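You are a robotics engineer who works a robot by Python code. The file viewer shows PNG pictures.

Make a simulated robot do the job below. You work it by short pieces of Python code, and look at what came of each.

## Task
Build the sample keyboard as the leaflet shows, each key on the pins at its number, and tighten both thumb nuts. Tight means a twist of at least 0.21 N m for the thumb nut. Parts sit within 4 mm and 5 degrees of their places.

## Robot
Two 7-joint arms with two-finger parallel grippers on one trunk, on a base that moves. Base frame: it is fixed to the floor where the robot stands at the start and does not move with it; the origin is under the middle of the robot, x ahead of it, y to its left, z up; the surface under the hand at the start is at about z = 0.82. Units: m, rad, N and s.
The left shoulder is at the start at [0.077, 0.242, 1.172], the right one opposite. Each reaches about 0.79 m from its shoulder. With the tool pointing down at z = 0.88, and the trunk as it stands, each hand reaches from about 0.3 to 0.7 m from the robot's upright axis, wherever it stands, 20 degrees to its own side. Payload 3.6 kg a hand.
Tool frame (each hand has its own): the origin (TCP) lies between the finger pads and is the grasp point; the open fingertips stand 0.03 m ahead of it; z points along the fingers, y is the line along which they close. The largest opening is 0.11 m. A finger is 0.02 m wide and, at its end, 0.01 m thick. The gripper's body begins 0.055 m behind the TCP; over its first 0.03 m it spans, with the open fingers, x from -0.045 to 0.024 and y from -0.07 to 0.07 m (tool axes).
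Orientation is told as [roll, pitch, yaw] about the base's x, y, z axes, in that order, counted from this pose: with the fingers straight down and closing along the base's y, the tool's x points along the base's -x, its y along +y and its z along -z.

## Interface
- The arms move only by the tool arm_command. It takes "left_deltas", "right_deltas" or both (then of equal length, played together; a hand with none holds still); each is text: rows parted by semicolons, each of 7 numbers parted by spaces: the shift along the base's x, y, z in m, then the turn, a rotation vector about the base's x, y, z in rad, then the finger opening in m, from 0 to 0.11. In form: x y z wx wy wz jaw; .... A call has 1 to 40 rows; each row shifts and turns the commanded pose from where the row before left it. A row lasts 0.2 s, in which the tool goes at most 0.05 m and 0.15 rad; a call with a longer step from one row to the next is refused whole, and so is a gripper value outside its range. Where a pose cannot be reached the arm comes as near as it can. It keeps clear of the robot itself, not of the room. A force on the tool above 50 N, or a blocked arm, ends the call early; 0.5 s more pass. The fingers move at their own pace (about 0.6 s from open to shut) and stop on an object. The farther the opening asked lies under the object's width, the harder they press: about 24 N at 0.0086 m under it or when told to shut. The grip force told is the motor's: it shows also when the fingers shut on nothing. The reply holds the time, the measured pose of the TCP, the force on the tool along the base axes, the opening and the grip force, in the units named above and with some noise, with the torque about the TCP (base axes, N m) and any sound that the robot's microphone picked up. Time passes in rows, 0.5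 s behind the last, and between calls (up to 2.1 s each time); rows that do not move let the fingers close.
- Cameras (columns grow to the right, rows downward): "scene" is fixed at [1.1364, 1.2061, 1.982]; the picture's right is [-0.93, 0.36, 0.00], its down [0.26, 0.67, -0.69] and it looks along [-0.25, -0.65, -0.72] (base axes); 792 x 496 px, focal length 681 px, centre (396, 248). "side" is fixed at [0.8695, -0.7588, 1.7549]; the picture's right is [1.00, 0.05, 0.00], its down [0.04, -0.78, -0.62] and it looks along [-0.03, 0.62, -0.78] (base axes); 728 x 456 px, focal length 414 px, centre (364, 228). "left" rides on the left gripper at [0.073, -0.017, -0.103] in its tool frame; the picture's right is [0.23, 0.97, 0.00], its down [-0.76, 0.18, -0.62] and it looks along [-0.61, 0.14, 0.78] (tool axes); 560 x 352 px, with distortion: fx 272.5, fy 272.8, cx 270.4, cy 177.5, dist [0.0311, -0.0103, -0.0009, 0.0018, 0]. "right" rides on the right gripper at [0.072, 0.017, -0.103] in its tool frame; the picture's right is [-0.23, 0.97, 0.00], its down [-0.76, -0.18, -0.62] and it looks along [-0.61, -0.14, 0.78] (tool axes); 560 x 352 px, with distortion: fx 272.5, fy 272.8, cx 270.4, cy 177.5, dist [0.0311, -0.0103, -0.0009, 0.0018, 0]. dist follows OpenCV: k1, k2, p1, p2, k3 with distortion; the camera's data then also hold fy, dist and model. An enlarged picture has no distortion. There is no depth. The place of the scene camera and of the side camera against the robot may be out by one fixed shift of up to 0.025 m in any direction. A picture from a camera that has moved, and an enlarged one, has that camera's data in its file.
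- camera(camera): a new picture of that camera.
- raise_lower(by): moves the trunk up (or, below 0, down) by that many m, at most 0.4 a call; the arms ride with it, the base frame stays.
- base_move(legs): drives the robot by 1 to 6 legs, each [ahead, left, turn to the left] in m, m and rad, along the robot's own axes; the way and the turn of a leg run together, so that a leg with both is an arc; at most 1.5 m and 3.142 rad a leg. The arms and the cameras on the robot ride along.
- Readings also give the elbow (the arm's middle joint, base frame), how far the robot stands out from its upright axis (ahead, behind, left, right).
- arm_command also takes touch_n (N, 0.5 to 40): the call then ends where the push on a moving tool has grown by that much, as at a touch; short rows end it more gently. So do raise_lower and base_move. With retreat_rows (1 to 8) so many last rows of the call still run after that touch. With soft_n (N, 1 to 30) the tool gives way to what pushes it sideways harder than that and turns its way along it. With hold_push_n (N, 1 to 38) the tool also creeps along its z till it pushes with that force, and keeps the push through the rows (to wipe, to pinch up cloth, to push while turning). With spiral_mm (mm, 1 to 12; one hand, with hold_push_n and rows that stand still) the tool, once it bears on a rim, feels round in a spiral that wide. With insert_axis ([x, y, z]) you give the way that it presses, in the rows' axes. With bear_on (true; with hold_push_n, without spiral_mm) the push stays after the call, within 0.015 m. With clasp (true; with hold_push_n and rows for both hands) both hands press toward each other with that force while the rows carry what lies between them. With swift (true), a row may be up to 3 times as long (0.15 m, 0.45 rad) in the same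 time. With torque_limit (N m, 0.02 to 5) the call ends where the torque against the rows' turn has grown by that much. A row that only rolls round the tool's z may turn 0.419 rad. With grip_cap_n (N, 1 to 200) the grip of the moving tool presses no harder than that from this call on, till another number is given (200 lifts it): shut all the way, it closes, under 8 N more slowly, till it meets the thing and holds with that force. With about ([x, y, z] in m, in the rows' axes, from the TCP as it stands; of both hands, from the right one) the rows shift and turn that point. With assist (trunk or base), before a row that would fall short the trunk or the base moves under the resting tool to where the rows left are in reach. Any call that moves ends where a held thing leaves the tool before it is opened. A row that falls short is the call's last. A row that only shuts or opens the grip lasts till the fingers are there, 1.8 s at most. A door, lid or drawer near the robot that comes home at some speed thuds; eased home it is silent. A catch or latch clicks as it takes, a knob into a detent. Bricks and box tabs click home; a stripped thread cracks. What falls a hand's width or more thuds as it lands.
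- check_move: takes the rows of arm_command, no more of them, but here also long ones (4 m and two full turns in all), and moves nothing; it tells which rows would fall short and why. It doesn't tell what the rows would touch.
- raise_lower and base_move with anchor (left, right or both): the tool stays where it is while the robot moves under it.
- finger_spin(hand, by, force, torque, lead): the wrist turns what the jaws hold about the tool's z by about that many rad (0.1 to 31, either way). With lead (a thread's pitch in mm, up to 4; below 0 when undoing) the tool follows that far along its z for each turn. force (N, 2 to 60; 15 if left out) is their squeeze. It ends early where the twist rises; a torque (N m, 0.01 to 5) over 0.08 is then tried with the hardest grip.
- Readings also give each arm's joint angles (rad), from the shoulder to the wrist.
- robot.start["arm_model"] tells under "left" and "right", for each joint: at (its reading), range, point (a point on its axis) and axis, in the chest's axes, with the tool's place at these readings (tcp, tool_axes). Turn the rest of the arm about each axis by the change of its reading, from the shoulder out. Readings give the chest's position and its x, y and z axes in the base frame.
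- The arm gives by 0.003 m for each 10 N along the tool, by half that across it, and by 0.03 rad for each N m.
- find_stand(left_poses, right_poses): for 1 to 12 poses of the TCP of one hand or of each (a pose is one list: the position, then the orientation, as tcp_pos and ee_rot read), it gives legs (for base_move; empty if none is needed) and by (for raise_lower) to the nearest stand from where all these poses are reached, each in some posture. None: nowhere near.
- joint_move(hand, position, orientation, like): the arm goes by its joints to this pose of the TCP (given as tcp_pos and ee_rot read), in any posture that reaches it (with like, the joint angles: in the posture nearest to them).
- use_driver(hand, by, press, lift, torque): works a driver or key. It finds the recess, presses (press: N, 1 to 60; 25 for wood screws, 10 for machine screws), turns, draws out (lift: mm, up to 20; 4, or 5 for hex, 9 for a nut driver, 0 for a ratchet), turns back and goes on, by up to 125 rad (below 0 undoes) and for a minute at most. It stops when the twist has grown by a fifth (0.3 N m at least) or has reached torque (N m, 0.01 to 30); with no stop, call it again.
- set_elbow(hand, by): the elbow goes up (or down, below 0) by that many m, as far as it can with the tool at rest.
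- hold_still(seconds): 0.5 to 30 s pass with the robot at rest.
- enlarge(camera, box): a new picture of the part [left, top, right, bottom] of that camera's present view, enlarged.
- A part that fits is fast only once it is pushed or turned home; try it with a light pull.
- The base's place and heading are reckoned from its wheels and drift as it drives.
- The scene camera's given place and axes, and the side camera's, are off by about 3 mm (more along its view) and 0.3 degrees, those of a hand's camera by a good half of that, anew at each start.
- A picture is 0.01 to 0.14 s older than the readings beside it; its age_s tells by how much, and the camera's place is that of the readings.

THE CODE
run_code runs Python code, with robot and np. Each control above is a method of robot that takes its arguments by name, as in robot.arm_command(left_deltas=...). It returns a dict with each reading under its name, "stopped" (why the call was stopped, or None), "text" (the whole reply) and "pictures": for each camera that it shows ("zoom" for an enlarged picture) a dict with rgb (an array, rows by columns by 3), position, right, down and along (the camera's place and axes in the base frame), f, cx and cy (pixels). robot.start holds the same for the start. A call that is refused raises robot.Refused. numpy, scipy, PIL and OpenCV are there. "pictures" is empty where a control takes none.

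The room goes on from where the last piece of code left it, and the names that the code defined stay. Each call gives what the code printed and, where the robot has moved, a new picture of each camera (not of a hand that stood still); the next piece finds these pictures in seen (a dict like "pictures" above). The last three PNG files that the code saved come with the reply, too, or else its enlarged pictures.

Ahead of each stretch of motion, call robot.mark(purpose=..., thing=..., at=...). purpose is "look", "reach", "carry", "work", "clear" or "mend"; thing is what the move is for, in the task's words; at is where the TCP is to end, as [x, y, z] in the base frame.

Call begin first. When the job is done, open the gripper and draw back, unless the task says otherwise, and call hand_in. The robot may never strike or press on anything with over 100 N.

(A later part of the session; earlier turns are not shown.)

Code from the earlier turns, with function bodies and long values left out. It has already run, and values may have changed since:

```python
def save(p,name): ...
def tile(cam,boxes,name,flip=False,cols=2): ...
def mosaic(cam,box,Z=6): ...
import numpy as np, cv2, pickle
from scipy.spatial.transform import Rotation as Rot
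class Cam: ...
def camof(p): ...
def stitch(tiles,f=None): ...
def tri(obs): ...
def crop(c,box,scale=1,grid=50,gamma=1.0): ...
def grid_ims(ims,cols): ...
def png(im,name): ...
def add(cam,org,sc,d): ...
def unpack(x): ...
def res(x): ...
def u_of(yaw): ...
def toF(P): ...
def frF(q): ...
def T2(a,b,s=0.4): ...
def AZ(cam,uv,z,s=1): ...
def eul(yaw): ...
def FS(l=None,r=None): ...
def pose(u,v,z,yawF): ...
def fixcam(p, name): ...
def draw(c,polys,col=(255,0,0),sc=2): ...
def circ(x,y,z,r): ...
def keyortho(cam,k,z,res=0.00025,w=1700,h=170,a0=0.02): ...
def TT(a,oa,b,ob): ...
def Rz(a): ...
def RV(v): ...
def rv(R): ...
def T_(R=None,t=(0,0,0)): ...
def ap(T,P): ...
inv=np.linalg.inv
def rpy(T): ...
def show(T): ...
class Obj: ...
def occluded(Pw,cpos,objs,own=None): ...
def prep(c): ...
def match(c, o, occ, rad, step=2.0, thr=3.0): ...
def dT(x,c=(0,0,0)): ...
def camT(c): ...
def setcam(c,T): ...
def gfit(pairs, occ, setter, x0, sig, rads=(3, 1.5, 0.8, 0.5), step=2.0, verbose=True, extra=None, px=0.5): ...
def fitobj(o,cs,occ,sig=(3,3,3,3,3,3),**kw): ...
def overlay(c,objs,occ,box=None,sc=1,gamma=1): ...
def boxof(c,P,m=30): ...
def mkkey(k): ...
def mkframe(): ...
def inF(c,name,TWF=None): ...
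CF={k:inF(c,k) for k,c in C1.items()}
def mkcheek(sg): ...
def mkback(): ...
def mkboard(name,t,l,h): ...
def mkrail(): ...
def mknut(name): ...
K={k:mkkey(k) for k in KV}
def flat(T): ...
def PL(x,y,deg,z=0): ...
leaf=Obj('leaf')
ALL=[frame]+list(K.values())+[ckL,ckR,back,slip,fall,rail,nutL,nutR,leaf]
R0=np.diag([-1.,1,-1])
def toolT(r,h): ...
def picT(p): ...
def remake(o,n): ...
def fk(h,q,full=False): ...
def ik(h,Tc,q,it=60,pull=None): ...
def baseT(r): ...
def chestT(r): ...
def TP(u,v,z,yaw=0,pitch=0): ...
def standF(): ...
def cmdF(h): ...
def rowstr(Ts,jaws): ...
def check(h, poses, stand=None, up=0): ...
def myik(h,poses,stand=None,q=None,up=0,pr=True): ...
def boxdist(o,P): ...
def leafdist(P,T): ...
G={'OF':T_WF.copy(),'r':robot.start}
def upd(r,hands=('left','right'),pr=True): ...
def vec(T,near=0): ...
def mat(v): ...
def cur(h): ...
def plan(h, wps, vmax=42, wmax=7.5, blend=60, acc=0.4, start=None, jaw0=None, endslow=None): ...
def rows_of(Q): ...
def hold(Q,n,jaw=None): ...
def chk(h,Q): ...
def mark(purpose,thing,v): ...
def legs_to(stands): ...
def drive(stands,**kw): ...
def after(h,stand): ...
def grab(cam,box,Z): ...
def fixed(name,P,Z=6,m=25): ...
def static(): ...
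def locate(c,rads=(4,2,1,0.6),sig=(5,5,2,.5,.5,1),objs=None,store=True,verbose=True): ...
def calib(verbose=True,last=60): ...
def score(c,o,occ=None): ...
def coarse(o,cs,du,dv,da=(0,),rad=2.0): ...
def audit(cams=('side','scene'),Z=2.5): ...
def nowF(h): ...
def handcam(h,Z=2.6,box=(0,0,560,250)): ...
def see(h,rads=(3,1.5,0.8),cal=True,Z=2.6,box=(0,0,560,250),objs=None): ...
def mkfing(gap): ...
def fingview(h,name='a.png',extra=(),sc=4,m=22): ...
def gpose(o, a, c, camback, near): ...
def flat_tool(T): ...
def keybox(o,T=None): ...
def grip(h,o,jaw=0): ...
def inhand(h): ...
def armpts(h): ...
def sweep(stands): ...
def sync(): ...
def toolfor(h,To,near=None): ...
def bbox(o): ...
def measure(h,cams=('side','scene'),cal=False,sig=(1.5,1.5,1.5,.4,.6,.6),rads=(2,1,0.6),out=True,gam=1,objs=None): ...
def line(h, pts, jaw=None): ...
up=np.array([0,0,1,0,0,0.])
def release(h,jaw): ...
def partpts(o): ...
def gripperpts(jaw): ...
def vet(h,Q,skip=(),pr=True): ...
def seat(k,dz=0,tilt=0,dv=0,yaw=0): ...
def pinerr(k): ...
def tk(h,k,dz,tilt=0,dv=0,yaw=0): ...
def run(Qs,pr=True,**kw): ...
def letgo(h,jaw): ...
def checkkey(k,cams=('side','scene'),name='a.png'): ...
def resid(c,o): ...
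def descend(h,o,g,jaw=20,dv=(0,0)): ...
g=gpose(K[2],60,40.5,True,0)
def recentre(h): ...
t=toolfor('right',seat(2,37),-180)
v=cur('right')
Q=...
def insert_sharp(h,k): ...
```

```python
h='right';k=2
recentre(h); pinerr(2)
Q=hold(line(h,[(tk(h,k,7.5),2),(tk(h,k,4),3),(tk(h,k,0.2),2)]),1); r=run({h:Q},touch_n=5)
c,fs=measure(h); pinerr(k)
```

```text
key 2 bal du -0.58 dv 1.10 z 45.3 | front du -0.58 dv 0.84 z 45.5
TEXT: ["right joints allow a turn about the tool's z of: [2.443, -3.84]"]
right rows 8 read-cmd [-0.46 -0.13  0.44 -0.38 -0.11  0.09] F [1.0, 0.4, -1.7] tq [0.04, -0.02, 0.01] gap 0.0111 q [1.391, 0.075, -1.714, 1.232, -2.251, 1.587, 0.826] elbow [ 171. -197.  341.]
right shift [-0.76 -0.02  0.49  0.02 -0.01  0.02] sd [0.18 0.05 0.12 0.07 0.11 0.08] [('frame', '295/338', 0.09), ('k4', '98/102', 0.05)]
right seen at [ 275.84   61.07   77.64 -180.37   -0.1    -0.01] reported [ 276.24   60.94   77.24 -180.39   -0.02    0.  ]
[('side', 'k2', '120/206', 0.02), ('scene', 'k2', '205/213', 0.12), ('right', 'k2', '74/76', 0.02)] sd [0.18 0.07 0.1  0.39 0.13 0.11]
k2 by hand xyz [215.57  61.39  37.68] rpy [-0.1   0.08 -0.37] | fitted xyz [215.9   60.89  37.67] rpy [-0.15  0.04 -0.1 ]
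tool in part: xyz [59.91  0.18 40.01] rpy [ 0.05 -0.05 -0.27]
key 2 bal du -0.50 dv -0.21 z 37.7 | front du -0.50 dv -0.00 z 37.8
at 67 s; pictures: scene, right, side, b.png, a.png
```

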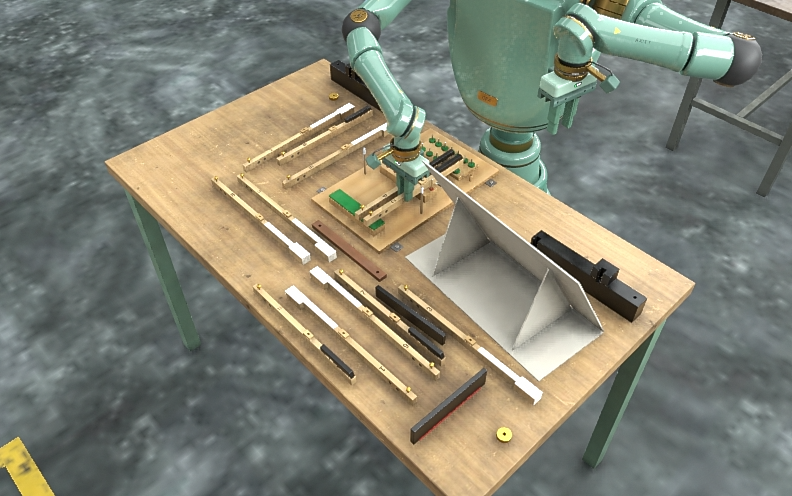

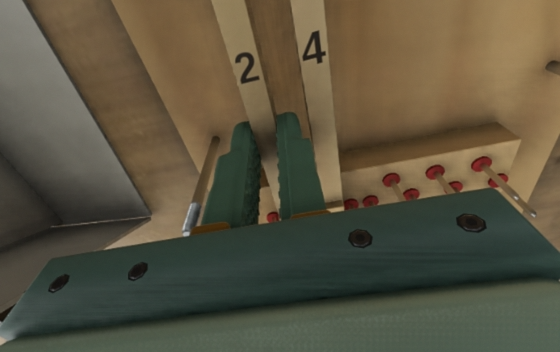

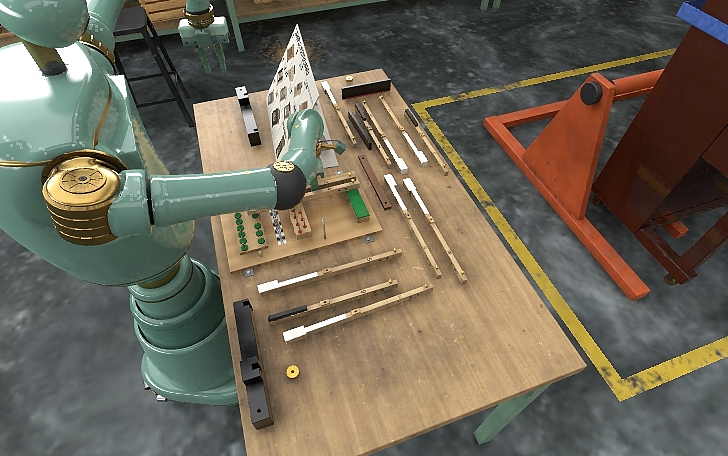

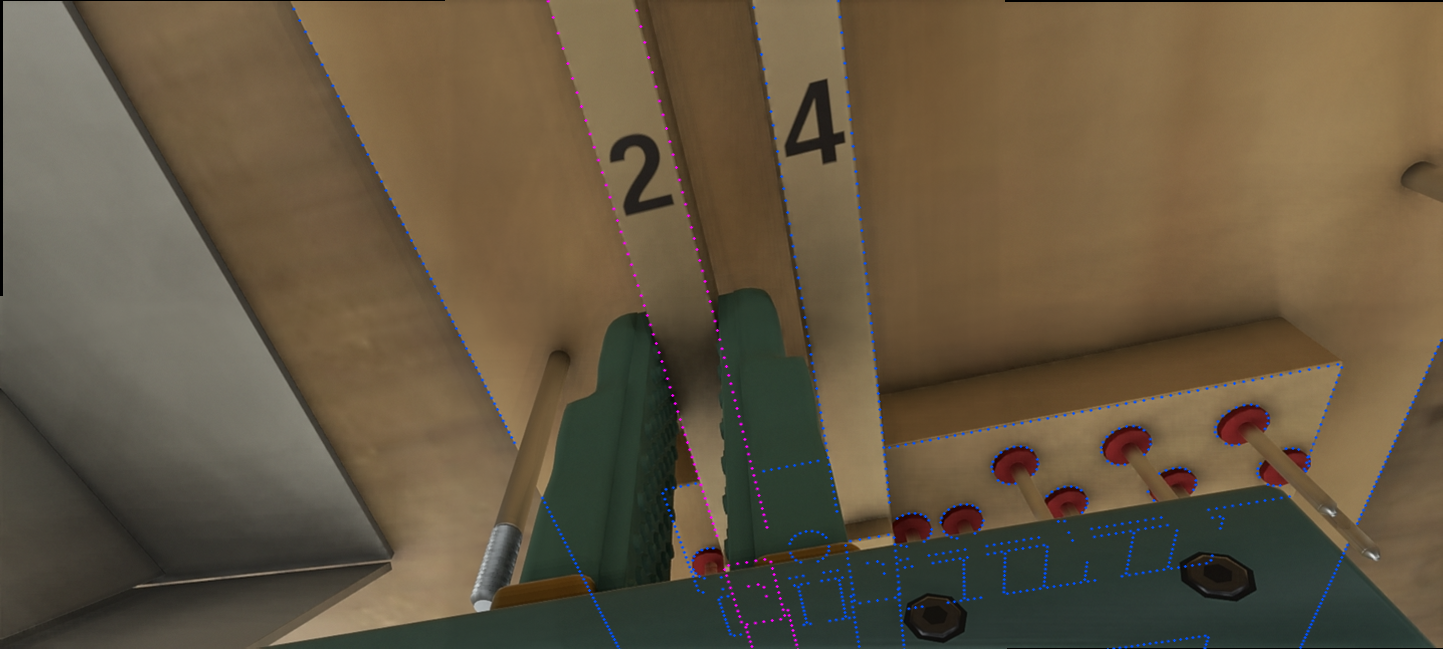

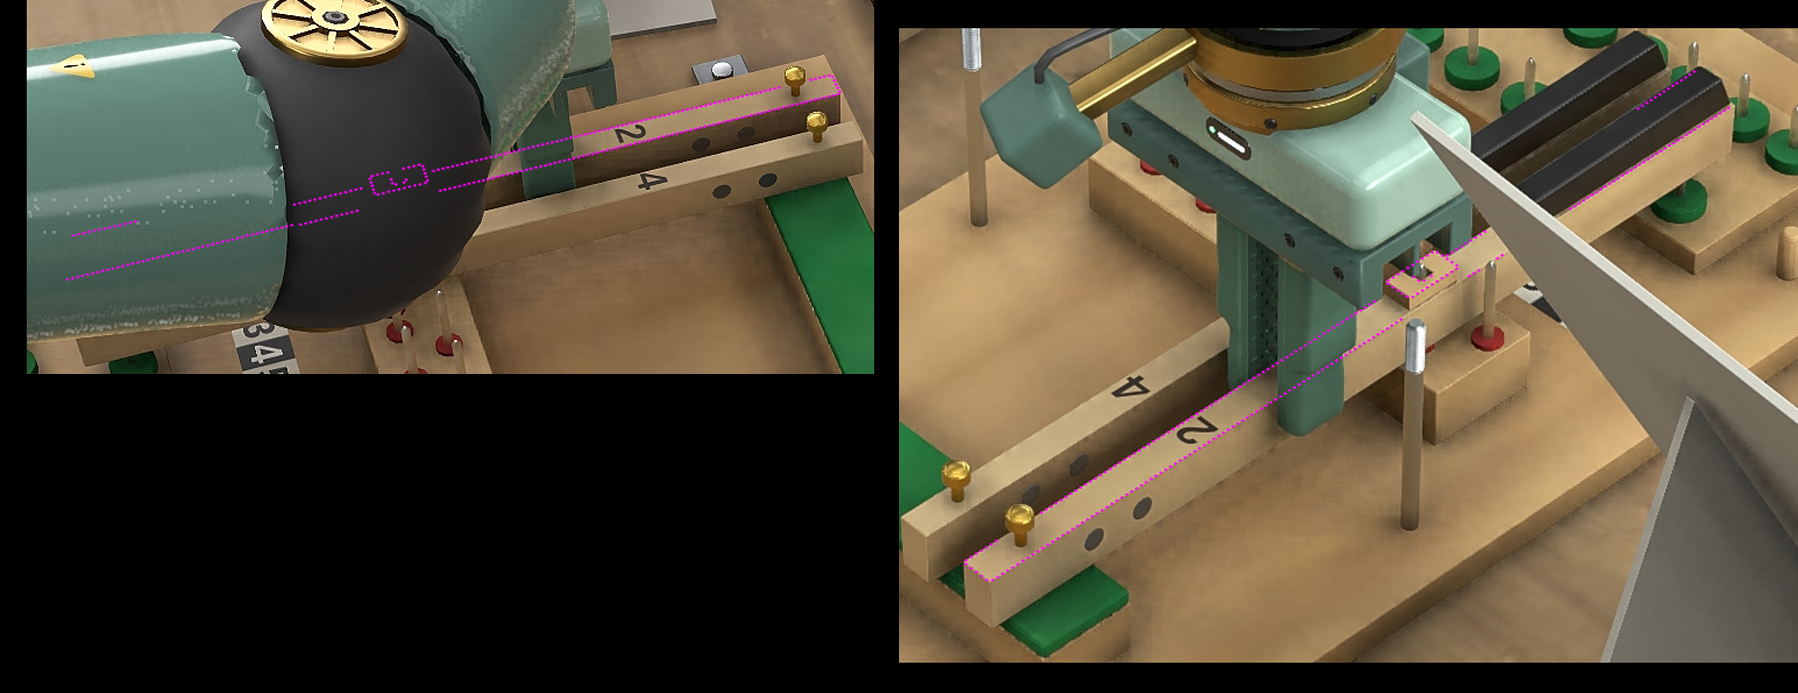

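```python
v=cur('right'); g=gpose(K[9],60,40.5,True,-180)
mark('clear','key 2',v+60*up)
letgo('right',17); K[2].T=seat(2)
Q=hold(plan('right',[(v+95*up+[0,-5,0,0,0,0],20),(g+125*up,21),(g+32*up,21)],blend=[50,55],endslow=0.3),2); vet('right',Q)
mark('reach','key 9',g); r=run({'right':Q})
fs=checkkey(2); c=see('right'); print(resid(c,K[9]))
```

```text
TEXT: ["right joints allow a turn about the tool's z of: [2.443, -3.84]"]
arm-leaf 38 38 41 54 89 128 168 207 248 288 328 368 393 395 395 395 395 395
grip-obj 2k2 2k2 18frame 39frame 78frame 70frame 47frame 44frame 48frame 75frame 111frame 110k5 78k10 48k10 30k9 23k9 23k9 23k9
every row is in reach j7 [0.83 0.44] j4 [1.23 1.88]
TEXT: ["right joints allow a turn about the tool's z of: [2.967, -3.491]"]
right rows 17 read-cmd [ 0.62 -0.22 -1.24 -0.18  0.06  0.09] F [0.23, 0.18, -0.68] tq [0.05, 0.02, -0.01] gap 0.0202 q [1.396, 1.052, -1.765, 1.726, -2.173, 1.386, 0.426] elbow [  65. -472.  376.]
[('side', 'k2', '289/290', 0.08), ('scene', 'k2', '264/264', 0.1)] sd [0.14 0.2  0.07 0.87 0.07 0.07]
xyz [216.15  60.64  37.23] rpy [-0.46  0.13  0.01]
key 2 bal du -0.25 dv -0.46 z 37.2 | front du -0.25 dv -0.47 z 37.5
right shift [ 1.17 -1.17 -1.47  0.27 -0.1   0.08] sd [0.12 0.04 0.13 0.1  0.15 0.07] [('frame', '72/72', 0.1), ('k5', '155/166', 0.12), ('k9', '134/134', 0.03), ('k10', '139/145', 0.1)]
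X left [ 0.41 -1.02 -1.06  0.1  -0.12  0.08] right [-0.87  0.66  3.49 -0.22  0.12  0.01] OF xyz [449.44 -93.02 820.25] rpy [-0.    0.   22.41]
   right 2 [-0.07 -0.48 -0.18 -0.13  0.1  -0.09]
right seen at [ 266.34 -297.94   71.06 -180.21    0.18    0.08] reported [ 266.25 -298.39   70.83 -180.24    0.14    0.1 ]
(134, 134, 0.03)
at 71 s; pictures: scene, right, side, a.png
```

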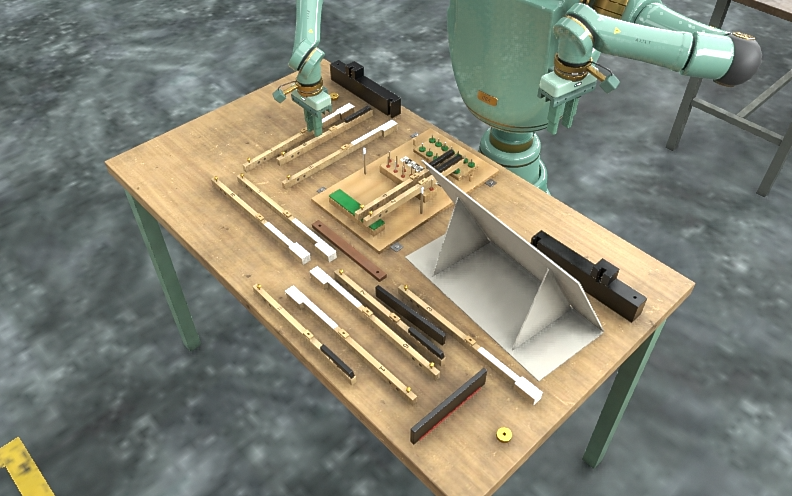

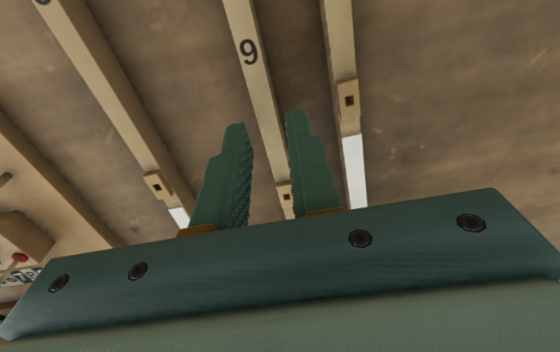

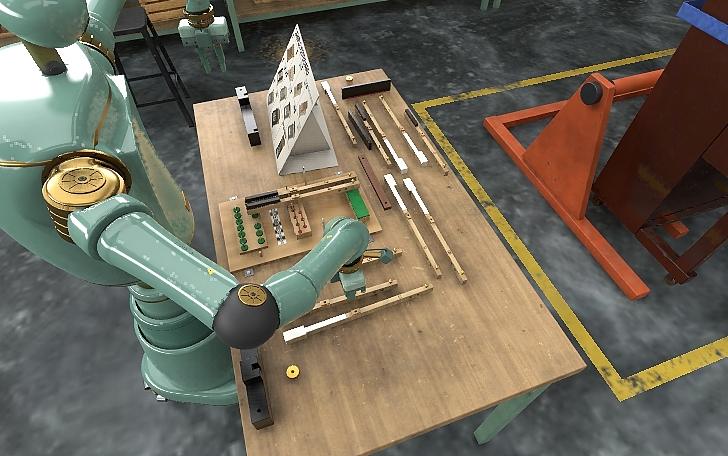

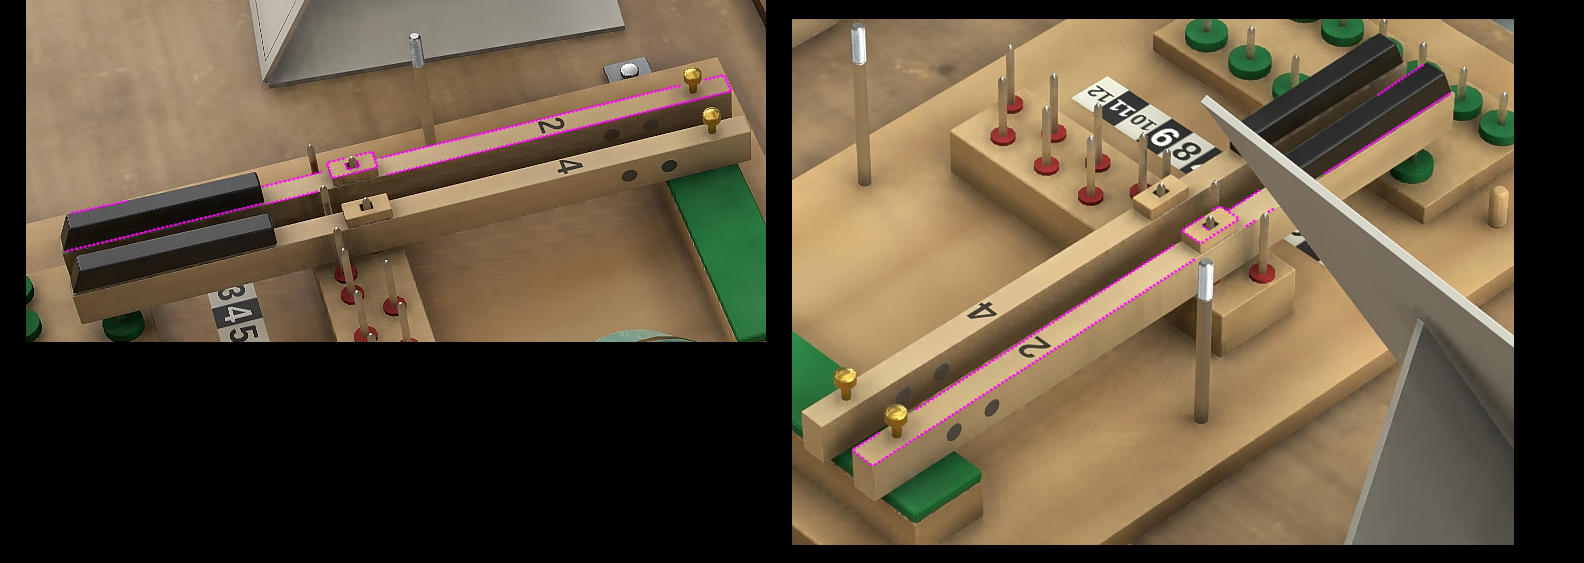

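```python
h='right';k=9
c=descend(h,K[k],g,21)
grip(h,K[k]); print(inhand(h)); recentre(h)
t=toolfor(h,seat(k,37),-180); v=cur(h)
Q=hold(plan(h,[(v+135*up,0),(t+65*up,0),(t,0)],blend=[60,32],endslow=0.25),2); vet(h,Q)
mark('carry','key 9',t-37*up); r=run({h:Q})
c,fs=measure(h,cal=True); pinerr(k)
```

```text
right shift [-0.1   0.05 -0.09 -0.21 -0.06  0.08] sd [0.11 0.04 0.11 0.08 0.09 0.06] [('frame', '72/72', 0.23), ('k5', '155/166', 0.08), ('k9', '134/134', 0.04), ('k10', '141/146', 0.09)]
right seen at [ 266.22 -297.81   70.95 -180.16    0.06    0.05] reported [ 266.25 -298.39   70.83 -180.24    0.14    0.1 ]
k9 match 134 134 0.04
TEXT: ["right joints allow a turn about the tool's z of: [2.967, -3.491]"]
right rows 6 read-cmd [ 0.03  0.2   0.74 -0.01  0.06 -0.04] F [0.5, -0.2, 0.4] tq [0.03, 0.02, 0.02] gap 0.0202 q [1.33, 1.018, -1.765, 1.67, -2.182, 1.318, 0.449] elbow [  71. -465.  365.]
right shift [ 0.38 -0.14  1.41 -0.04  0.08 -0.13] sd [0.12 0.05 0.11 0.08 0.1  0.07] [('frame', '30/30', 0.05), ('k5', '138/140', 0.14), ('k9', '107/110', 0.07), ('k10', '113/121', 0.08)]
right seen at [ 265.54 -296.71   41.93 -180.14    0.04    0.  ] reported [ 265.19 -296.94   41.12 -180.14    0.14    0.01]
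match 110 110 0.07 err [ 0.39 -0.11  1.43 -0.08  0.04  0.  ]
TEXT: ["right joints allow a turn about the tool's z of: [2.967, -3.491]"]
gap 0.0113 24.5 F [0.6, 0.0, 0.6]
tool in part: xyz [60.39 -0.11 41.93] rpy [ 0.04  0.   -0.08]
arm-leaf 396 396 395 395 387 358 319 281 242 204 166 138 135 134 134 134 134
grip-obj 22k10 25k10 32k10 64k10 102k10 122k5 111frame 80frame 58frame 55frame 58frame 59frame 49frame 46frame 44frame 44frame 44frame
part-leaf 483 482 481 479 469 438 399 360 321 282 243 217 217 217 218 218 218
part-obj 30k10 30k10 31ckR 37ckR 65ckR 86ckR 91ckR 81frame 52frame 43frame 52frame 53frame 29frame 13frame 8frame 8frame 8frame
part-chest 205 204 203 200 193 174 153 134 119 107 100 99 101 102 103 103 103
every row is in reach j7 [0.45 0.81] j4 [1.57 1.88]
TEXT: ["right joints allow a turn about the tool's z of: [2.443, -3.84]"]
right rows 16 read-cmd [ 0.3   1.19 -0.8   0.29  0.17  0.  ] F [-0.12, 0.46, -1.14] tq [0.05, 0.0, -0.01] gap 0.0113 q [1.47, 0.398, -1.703, 1.576, -2.243, 1.628, 0.806] elbow [ 169. -298.  368.]
right shift [-1.01  0.78 -0.91 -0.02 -0.12 -0.04] sd [0.1  0.05 0.06 0.05 0.07 0.05] [('frame', '319/332', 0.08), ('k2', '170/175', 0.1), ('k4', '138/147', 0.22), ('k5', '150/159', 0.13), ('ckR', '9/9', 0.43)]
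X left [ 0.49 -0.94 -1.04  0.1  -0.12  0.11] right [-0.91  0.75  3.42 -0.24  0.13  0.05] OF xyz [449.51 -92.83 820.16] rpy [-0.    0.01 22.39]
   right 2 [ 0.6   0.62 -0.38  0.17  0.12  0.01]
right seen at [ 275.77  -34.43  114.88 -179.72    0.19   -0.03] reported [ 276.41  -33.88  114.49 -179.7     0.27    0.01]
[('side', 'k9', '109/221', 0.02), ('scene', 'k9', '249/259', 0.09), ('right', 'k9', '69/73', 0.04)] sd [0.13 0.07 0.09 0.38 0.1  0.11]
k9 by hand xyz [215.4  -34.59  72.92] rpy [ 0.19 -0.03  0.28] | fitted xyz [215.17 -34.87  73.06] rpy [ 0.18 -0.06  0.35]
tool in part: xyz [60.65  0.2  41.76] rpy [ 0.01  0.03 -0.07]
key 9 bal du -1.23 dv 0.38 z 73.1 | front du -1.23 dv -0.37 z 72.9
at 76 s; pictures: scene, right, side, b.png, a.png
```

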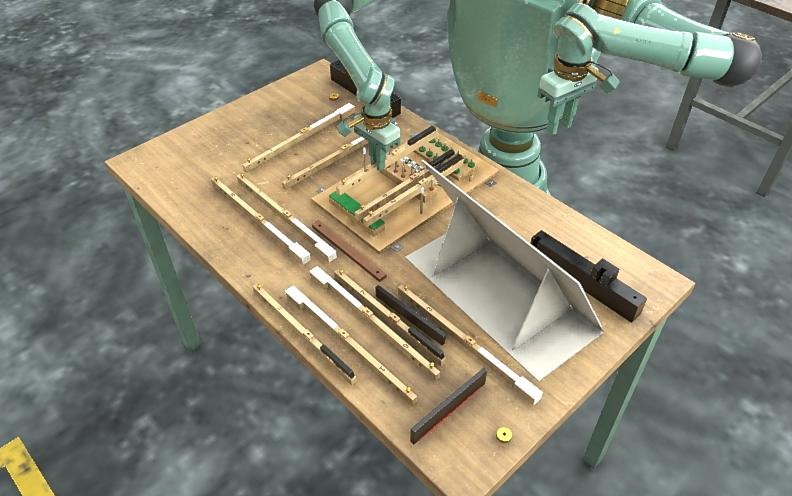

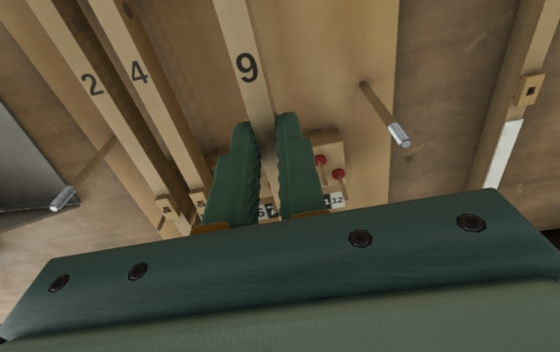

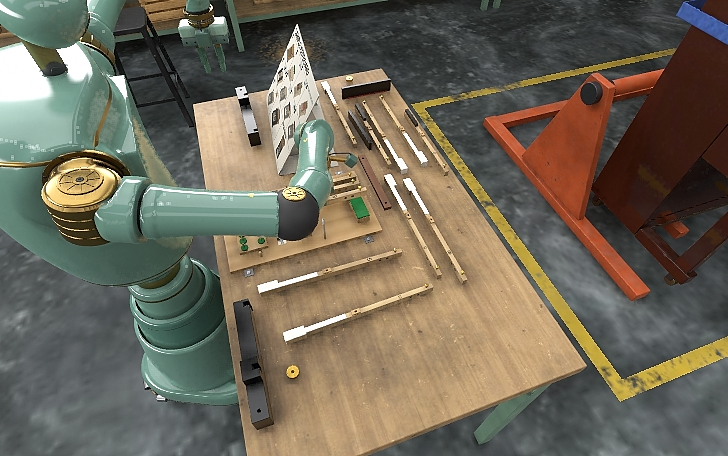

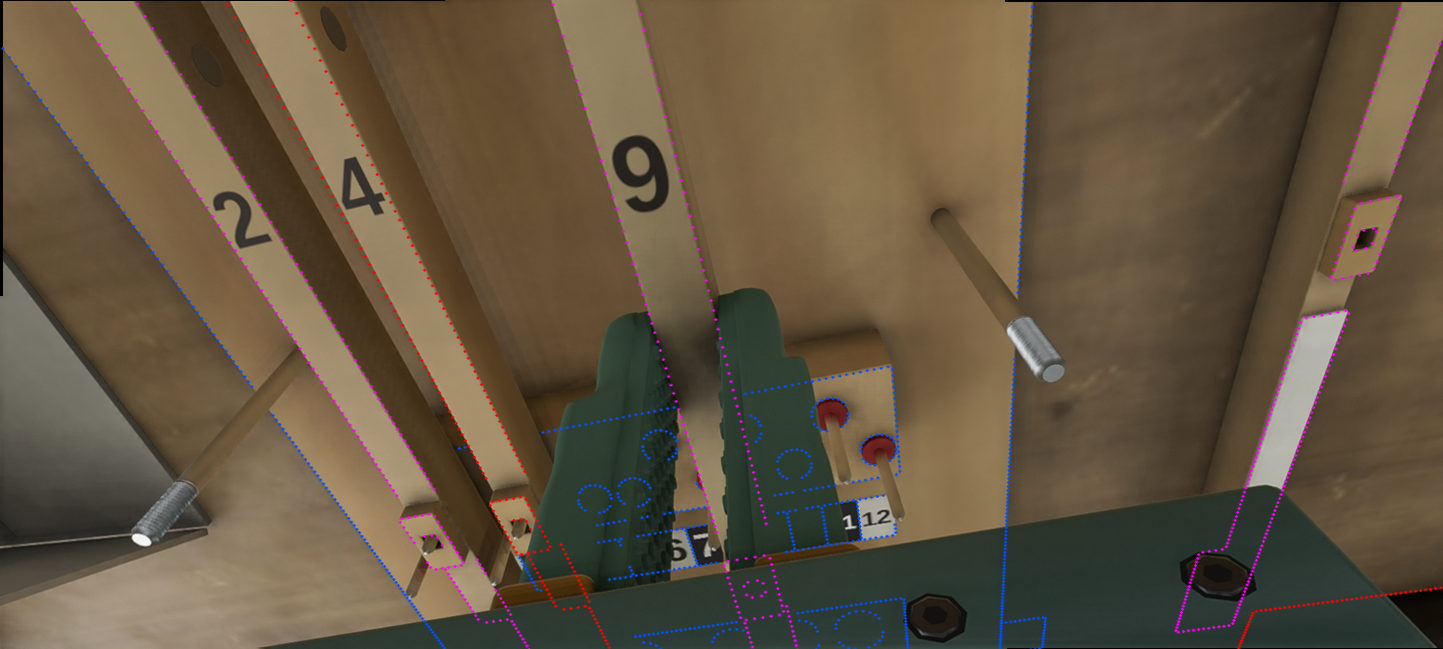

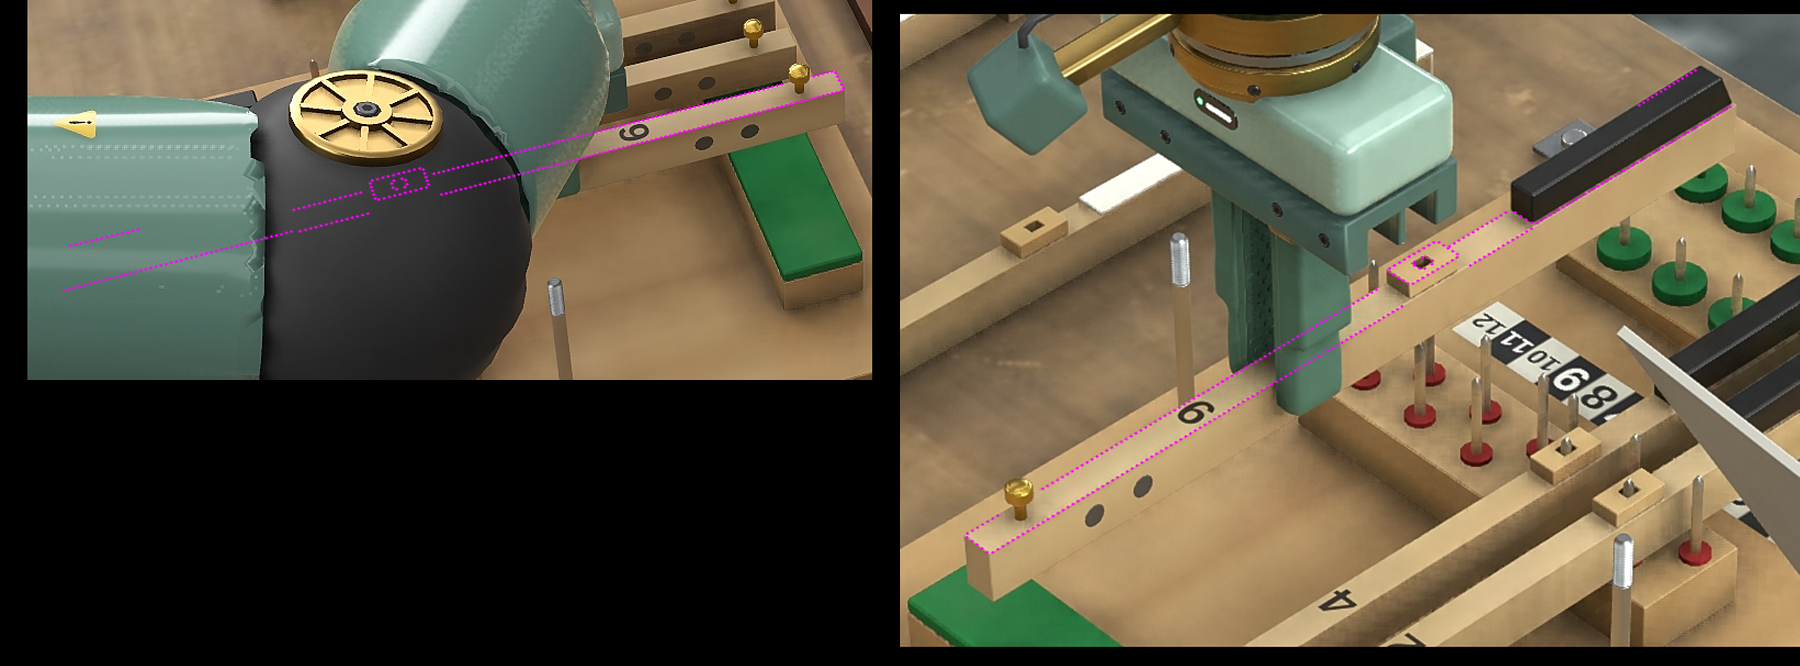

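```python
def insert_sharp(h,k):
    f=lambda z: tk(h,k,z,0,-0.2)
    Q=hold(line(h,[(f(33),2),(f(27),4),(f(9),5),(f(4),3),(f(0.2),2)]),1)
    mark('work','key %d'%k,tk(h,k,0)); r=run({h:Q},touch_n=4.5)
    c,fs=measure(h); pinerr(k); return r
r=insert_sharp('right',9)
```

```text
TEXT: ["right joints allow a turn about the tool's z of: [2.443, -4.014]"]
right rows 17 read-cmd [ 0.73 -0.63  0.8  -0.04 -0.32  0.12] F [0.4, -0.7, -0.7] tq [-0.02, -0.03, 0.03] gap 0.0113 q [1.405, 0.37, -1.721, 1.501, -2.265, 1.573, 0.806] elbow [ 165. -290.  350.]
right shift [ 0.42  0.86  0.49 -0.    0.1   0.02] sd [0.17 0.06 0.07 0.05 0.08 0.06] [('frame', '213/245', 0.08), ('k2', '122/122', 0.18), ('k4', '131/133', 0.14), ('k5', '71/71', 0.04)]
right seen at [ 277.52  -34.39   79.36 -180.1    -0.31    0.21] reported [ 278.39  -35.28   79.27 -180.1    -0.23    0.19]
[('side', 'k9', '112/218', 0.09), ('scene', 'k9', '246/249', 0.15), ('right', 'k9', '73/77', 0.11)] sd [0.13 0.07 0.09 0.38 0.11 0.1 ]
k9 by hand xyz [216.74 -34.79  37.79] rpy [-0.32  0.18 -0.03] | fitted xyz [216.9 -34.9  38. ] rpy [-0.33  0.34 -0.02]
tool in part: xyz [60.37  0.28 41.72] rpy [ 0.02 -0.13 -0.09]
key 9 bal du 0.50 dv 0.35 z 38.0 | front du 0.50 dv 0.39 z 38.7
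at 80 s; pictures: scene, right, side, b.png, a.png
```

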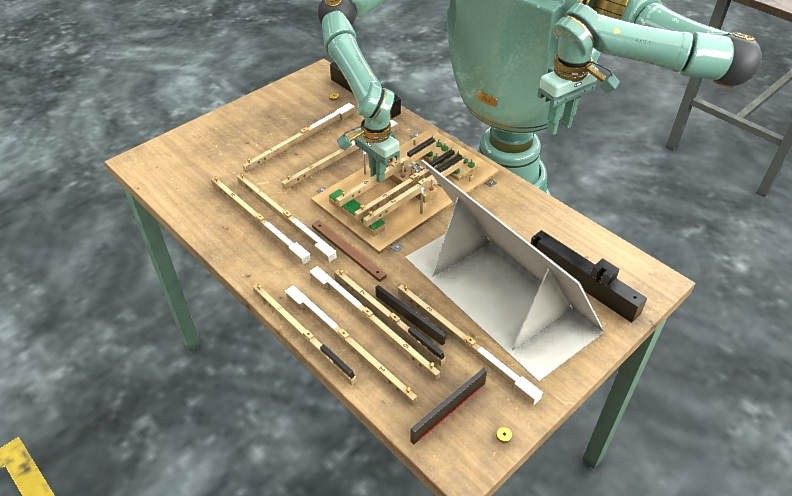

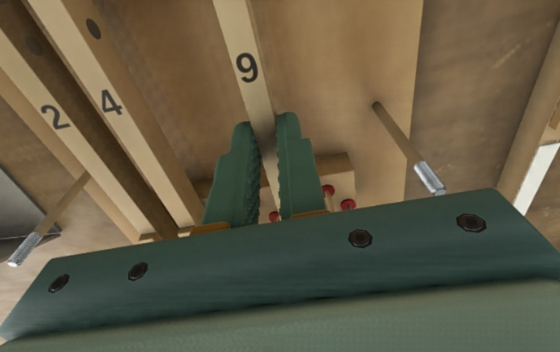

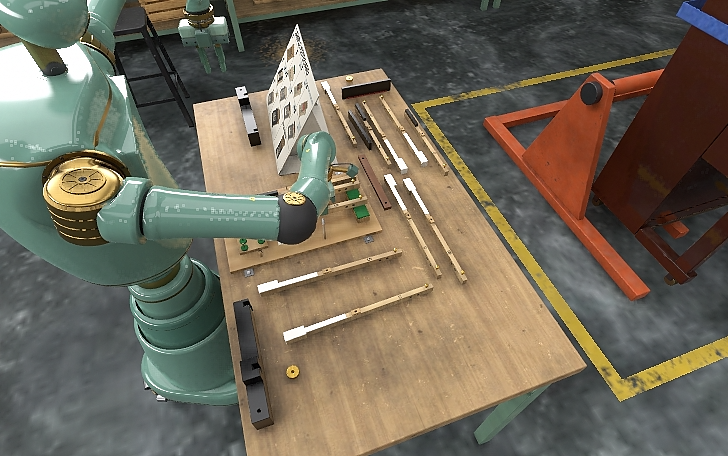

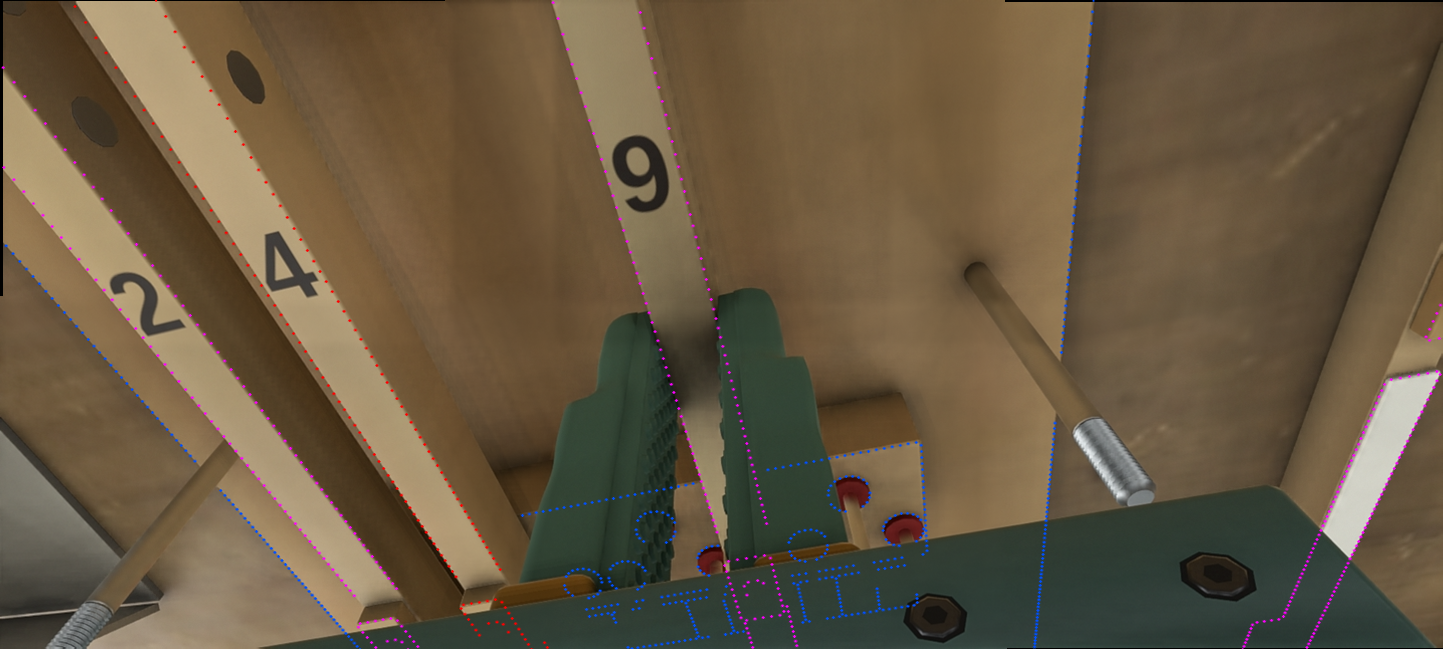

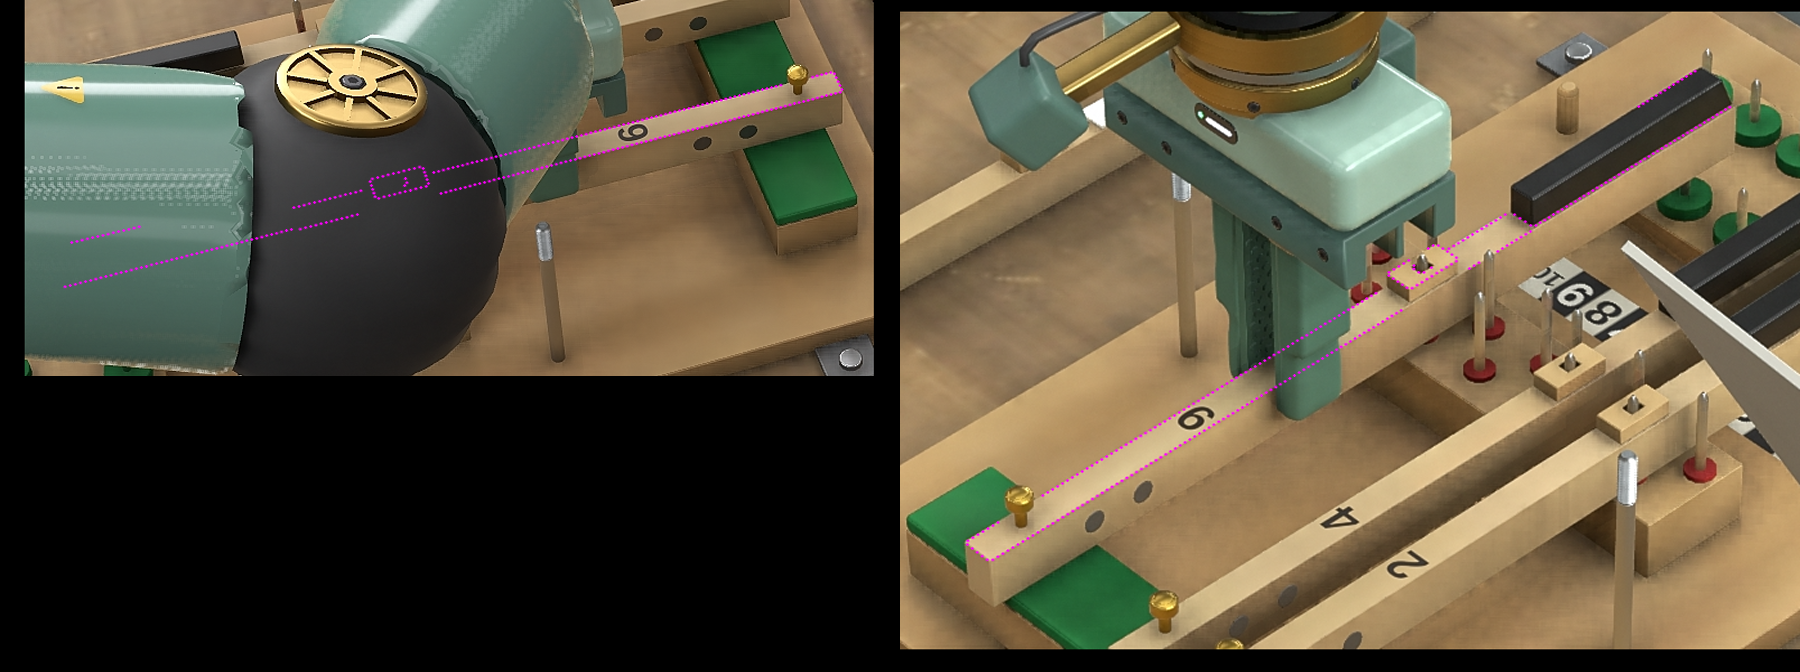

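```python
print(CF['scene'].atz(np.array([[798,543],[990,720]])/0.4,3), CF['scene'].atz(np.array([[858,353],[1076,527]])/0.4,212))
print(ap(inv(leaf.T),CF['scene'].atz(np.array([[858,353],[1076,527]])/0.4,212)))
v=cur('right'); parkR=np.array([150,-200,250,-120,0,0.])
mark('clear','key 9',parkR)
letgo('right',18); K[9].T=seat(9)
Q=plan('right',[(v+105*up,21),(parkR,21)],blend=60); vet('right',Q); r=run({'right':Q})
fs=checkkey(9)
for st in [(905,-200,210),(905,-150,205),(905,-130,215)]:
    print('== stand',st)
    F180=TP(281,0,160,180); F0=TP(281,0,160,0); mid=TP(520,0,170,90)
    for nm,ps in dict(k11=[mid,TP(688,147,150,90),TP(688,147,40,90),TP(600,50,170,100),TP(281,-62,160,180),TP(281,-62,77,180)],
        k7=[mid,TP(531,236,150,90),TP(531,236,40,90)],k1=[mid,TP(634,337,150,90),TP(634,337,40,90),TP(600,100,170,60),TP(281,75,160,0),TP(281,75,80,0)],
        k3=[mid,TP(461,361,150,90),TP(461,361,40,90)],k8=[mid,TP(557,-227,150,90),TP(557,-227,40,90)],k10=[mid,F180,TP(350,-341,170,182),TP(350,-341,40,182)],k10b=[mid,F0,TP(350,-341,170,2),TP(350,-341,40,2)]).items():
        print(nm,check('right',ps,st)[:150])
```

```text
[[378.8805 256.4413   3.    ]
 [403.5916 507.8007   3.    ]] [[325.6422 265.3317 212.    ]
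 [350.4708 516.1661 212.    ]]
[[   5.736  -125.5868  246.4383]
 [   7.0894  126.4686  247.1993]]
TEXT: ["right joints allow a turn about the tool's z of: [2.443, -4.014]"]
arm-leaf 132 132 132 136 157 184 212 239 256 274 295 317 332 338
grip-obj 2k9 3k9 27k9 50frame 67frame 74frame 81frame 91frame 105frame 122frame 141frame 161frame 174frame 179frame
every row is in reach j7 [ 0.8  -0.24] j4 [1.5  2.37]
TEXT: ["right joints allow a turn about the tool's z of: [3.84, -2.793]"]
right rows 13 read-cmd [-3.25  0.87  1.13  0.05  0.17  0.1 ] F [-0.9, 0.1, -0.3] tq [-0.01, 0.01, 0.02] gap 0.0203 q [1.902, 1.082, -1.796, 2.375, -2.056, 1.782, -0.236] elbow [  66. -477.  462.]
[('side', 'k9', '204/205', 0.02), ('scene', 'k9', '285/289', 0.11)] sd [0.11 0.22 0.09 0.87 0.09 0.09]
xyz [216.99 -35.15  37.14] rpy [-0.22  0.08  0.06]
key 9 bal du 0.59 dv 0.10 z 37.1 | front du 0.59 dv -0.02 z 37.3
== stand (905, -200, 210)
k11 right hand would fall short: row 1, 2, 3, 4, 5 (row 1: joint 4 at its end (1 is at the shoulder); short by 0.099 m and 0.035 rad; another posture of t
k7 right hand would fall short: row 1, 2 (row 1: joint 4 at its end (1 is at the shoulder); short by 0.099 m and 0.035 rad; another posture of the arm re
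k1 right hand would fall short: row 1, 2, 3, 4, 5 (row 1: joint 4 at its end (1 is at the shoulder); short by 0.099 m and 0.035 rad; another posture of t
k3 right hand would fall short: row 1, 2 (row 1: joint 4 at its end (1 is at the shoulder); short by 0.099 m and 0.035 rad; another posture of the arm re
k8 right hand would fall short: row 1, 2 (row 1: joint 4 at its end (1 is at the shoulder); short by 0.099 m and 0.035 rad; another posture of the arm re
k10 right hand would fall short: row 1 (row 1: joint 4 at its end (1 is at the shoulder); short by 0.099 m and 0.035 rad; another posture of the arm reach
k10b right hand would fall short: row 1 (row 1: joint 4 at its end (1 is at the shoulder); short by 0.099 m and 0.035 rad; another posture of the arm reach
== stand (905, -150, 205)
k11 right hand would fall short: row 2, 3, 4, 5 (row 2: joint 4 at its end (1 is at the shoulder); short by 0.215 m and 0.0 rad; another posture of the ar
k7 every row is in reach
k1 right hand would fall short: row 2, 3, 4, 5 (row 2: joint 4 at its end (1 is at the shoulder); short by 0.338 m and 0.0 rad; another posture of the ar
k3 every row is in reach
k8 every row is in reach
k10 every row is in reach
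k10b every row is in reach
== stand (905, -130, 215)
k11 right hand would fall short: row 1, 2, 3, 4, 5 (row 1: joint 4 at its end (1 is at the shoulder); short by 0.083 m and 0.0 rad; another posture of the
k7 right hand would fall short: row 1, 2, 3 (row 1: joint 4 at its end (1 is at the shoulder); short by 0.083 m and 0.0 rad; another posture of the arm r
k1 right hand would fall short: row 1, 2, 3, 4, 5 (row 1: joint 4 at its end (1 is at the shoulder); short by 0.083 m and 0.0 rad; another posture of the
k3 right hand would fall short: row 1, 2 (row 1: joint 4 at its end (1 is at the shoulder); short by 0.083 m and 0.0 rad; another posture of the arm reac
k8 right hand would fall short: row 1, 2 (row 1: joint 4 at its end (1 is at the shoulder); short by 0.083 m and 0.0 rad; another posture of the arm reac
k10 right hand would fall short: row 1, 2 (row 1: joint 4 at its end (1 is at the shoulder); short by 0.083 m and 0.0 rad; another posture of the arm reac
k10b right hand would fall short: row 1, 2 (row 1: joint 4 at its end (1 is at the shoulder); short by 0.083 m and 0.0 rad; another posture of the arm reac
at 83 s; pictures: scene, right, side, a.png
```

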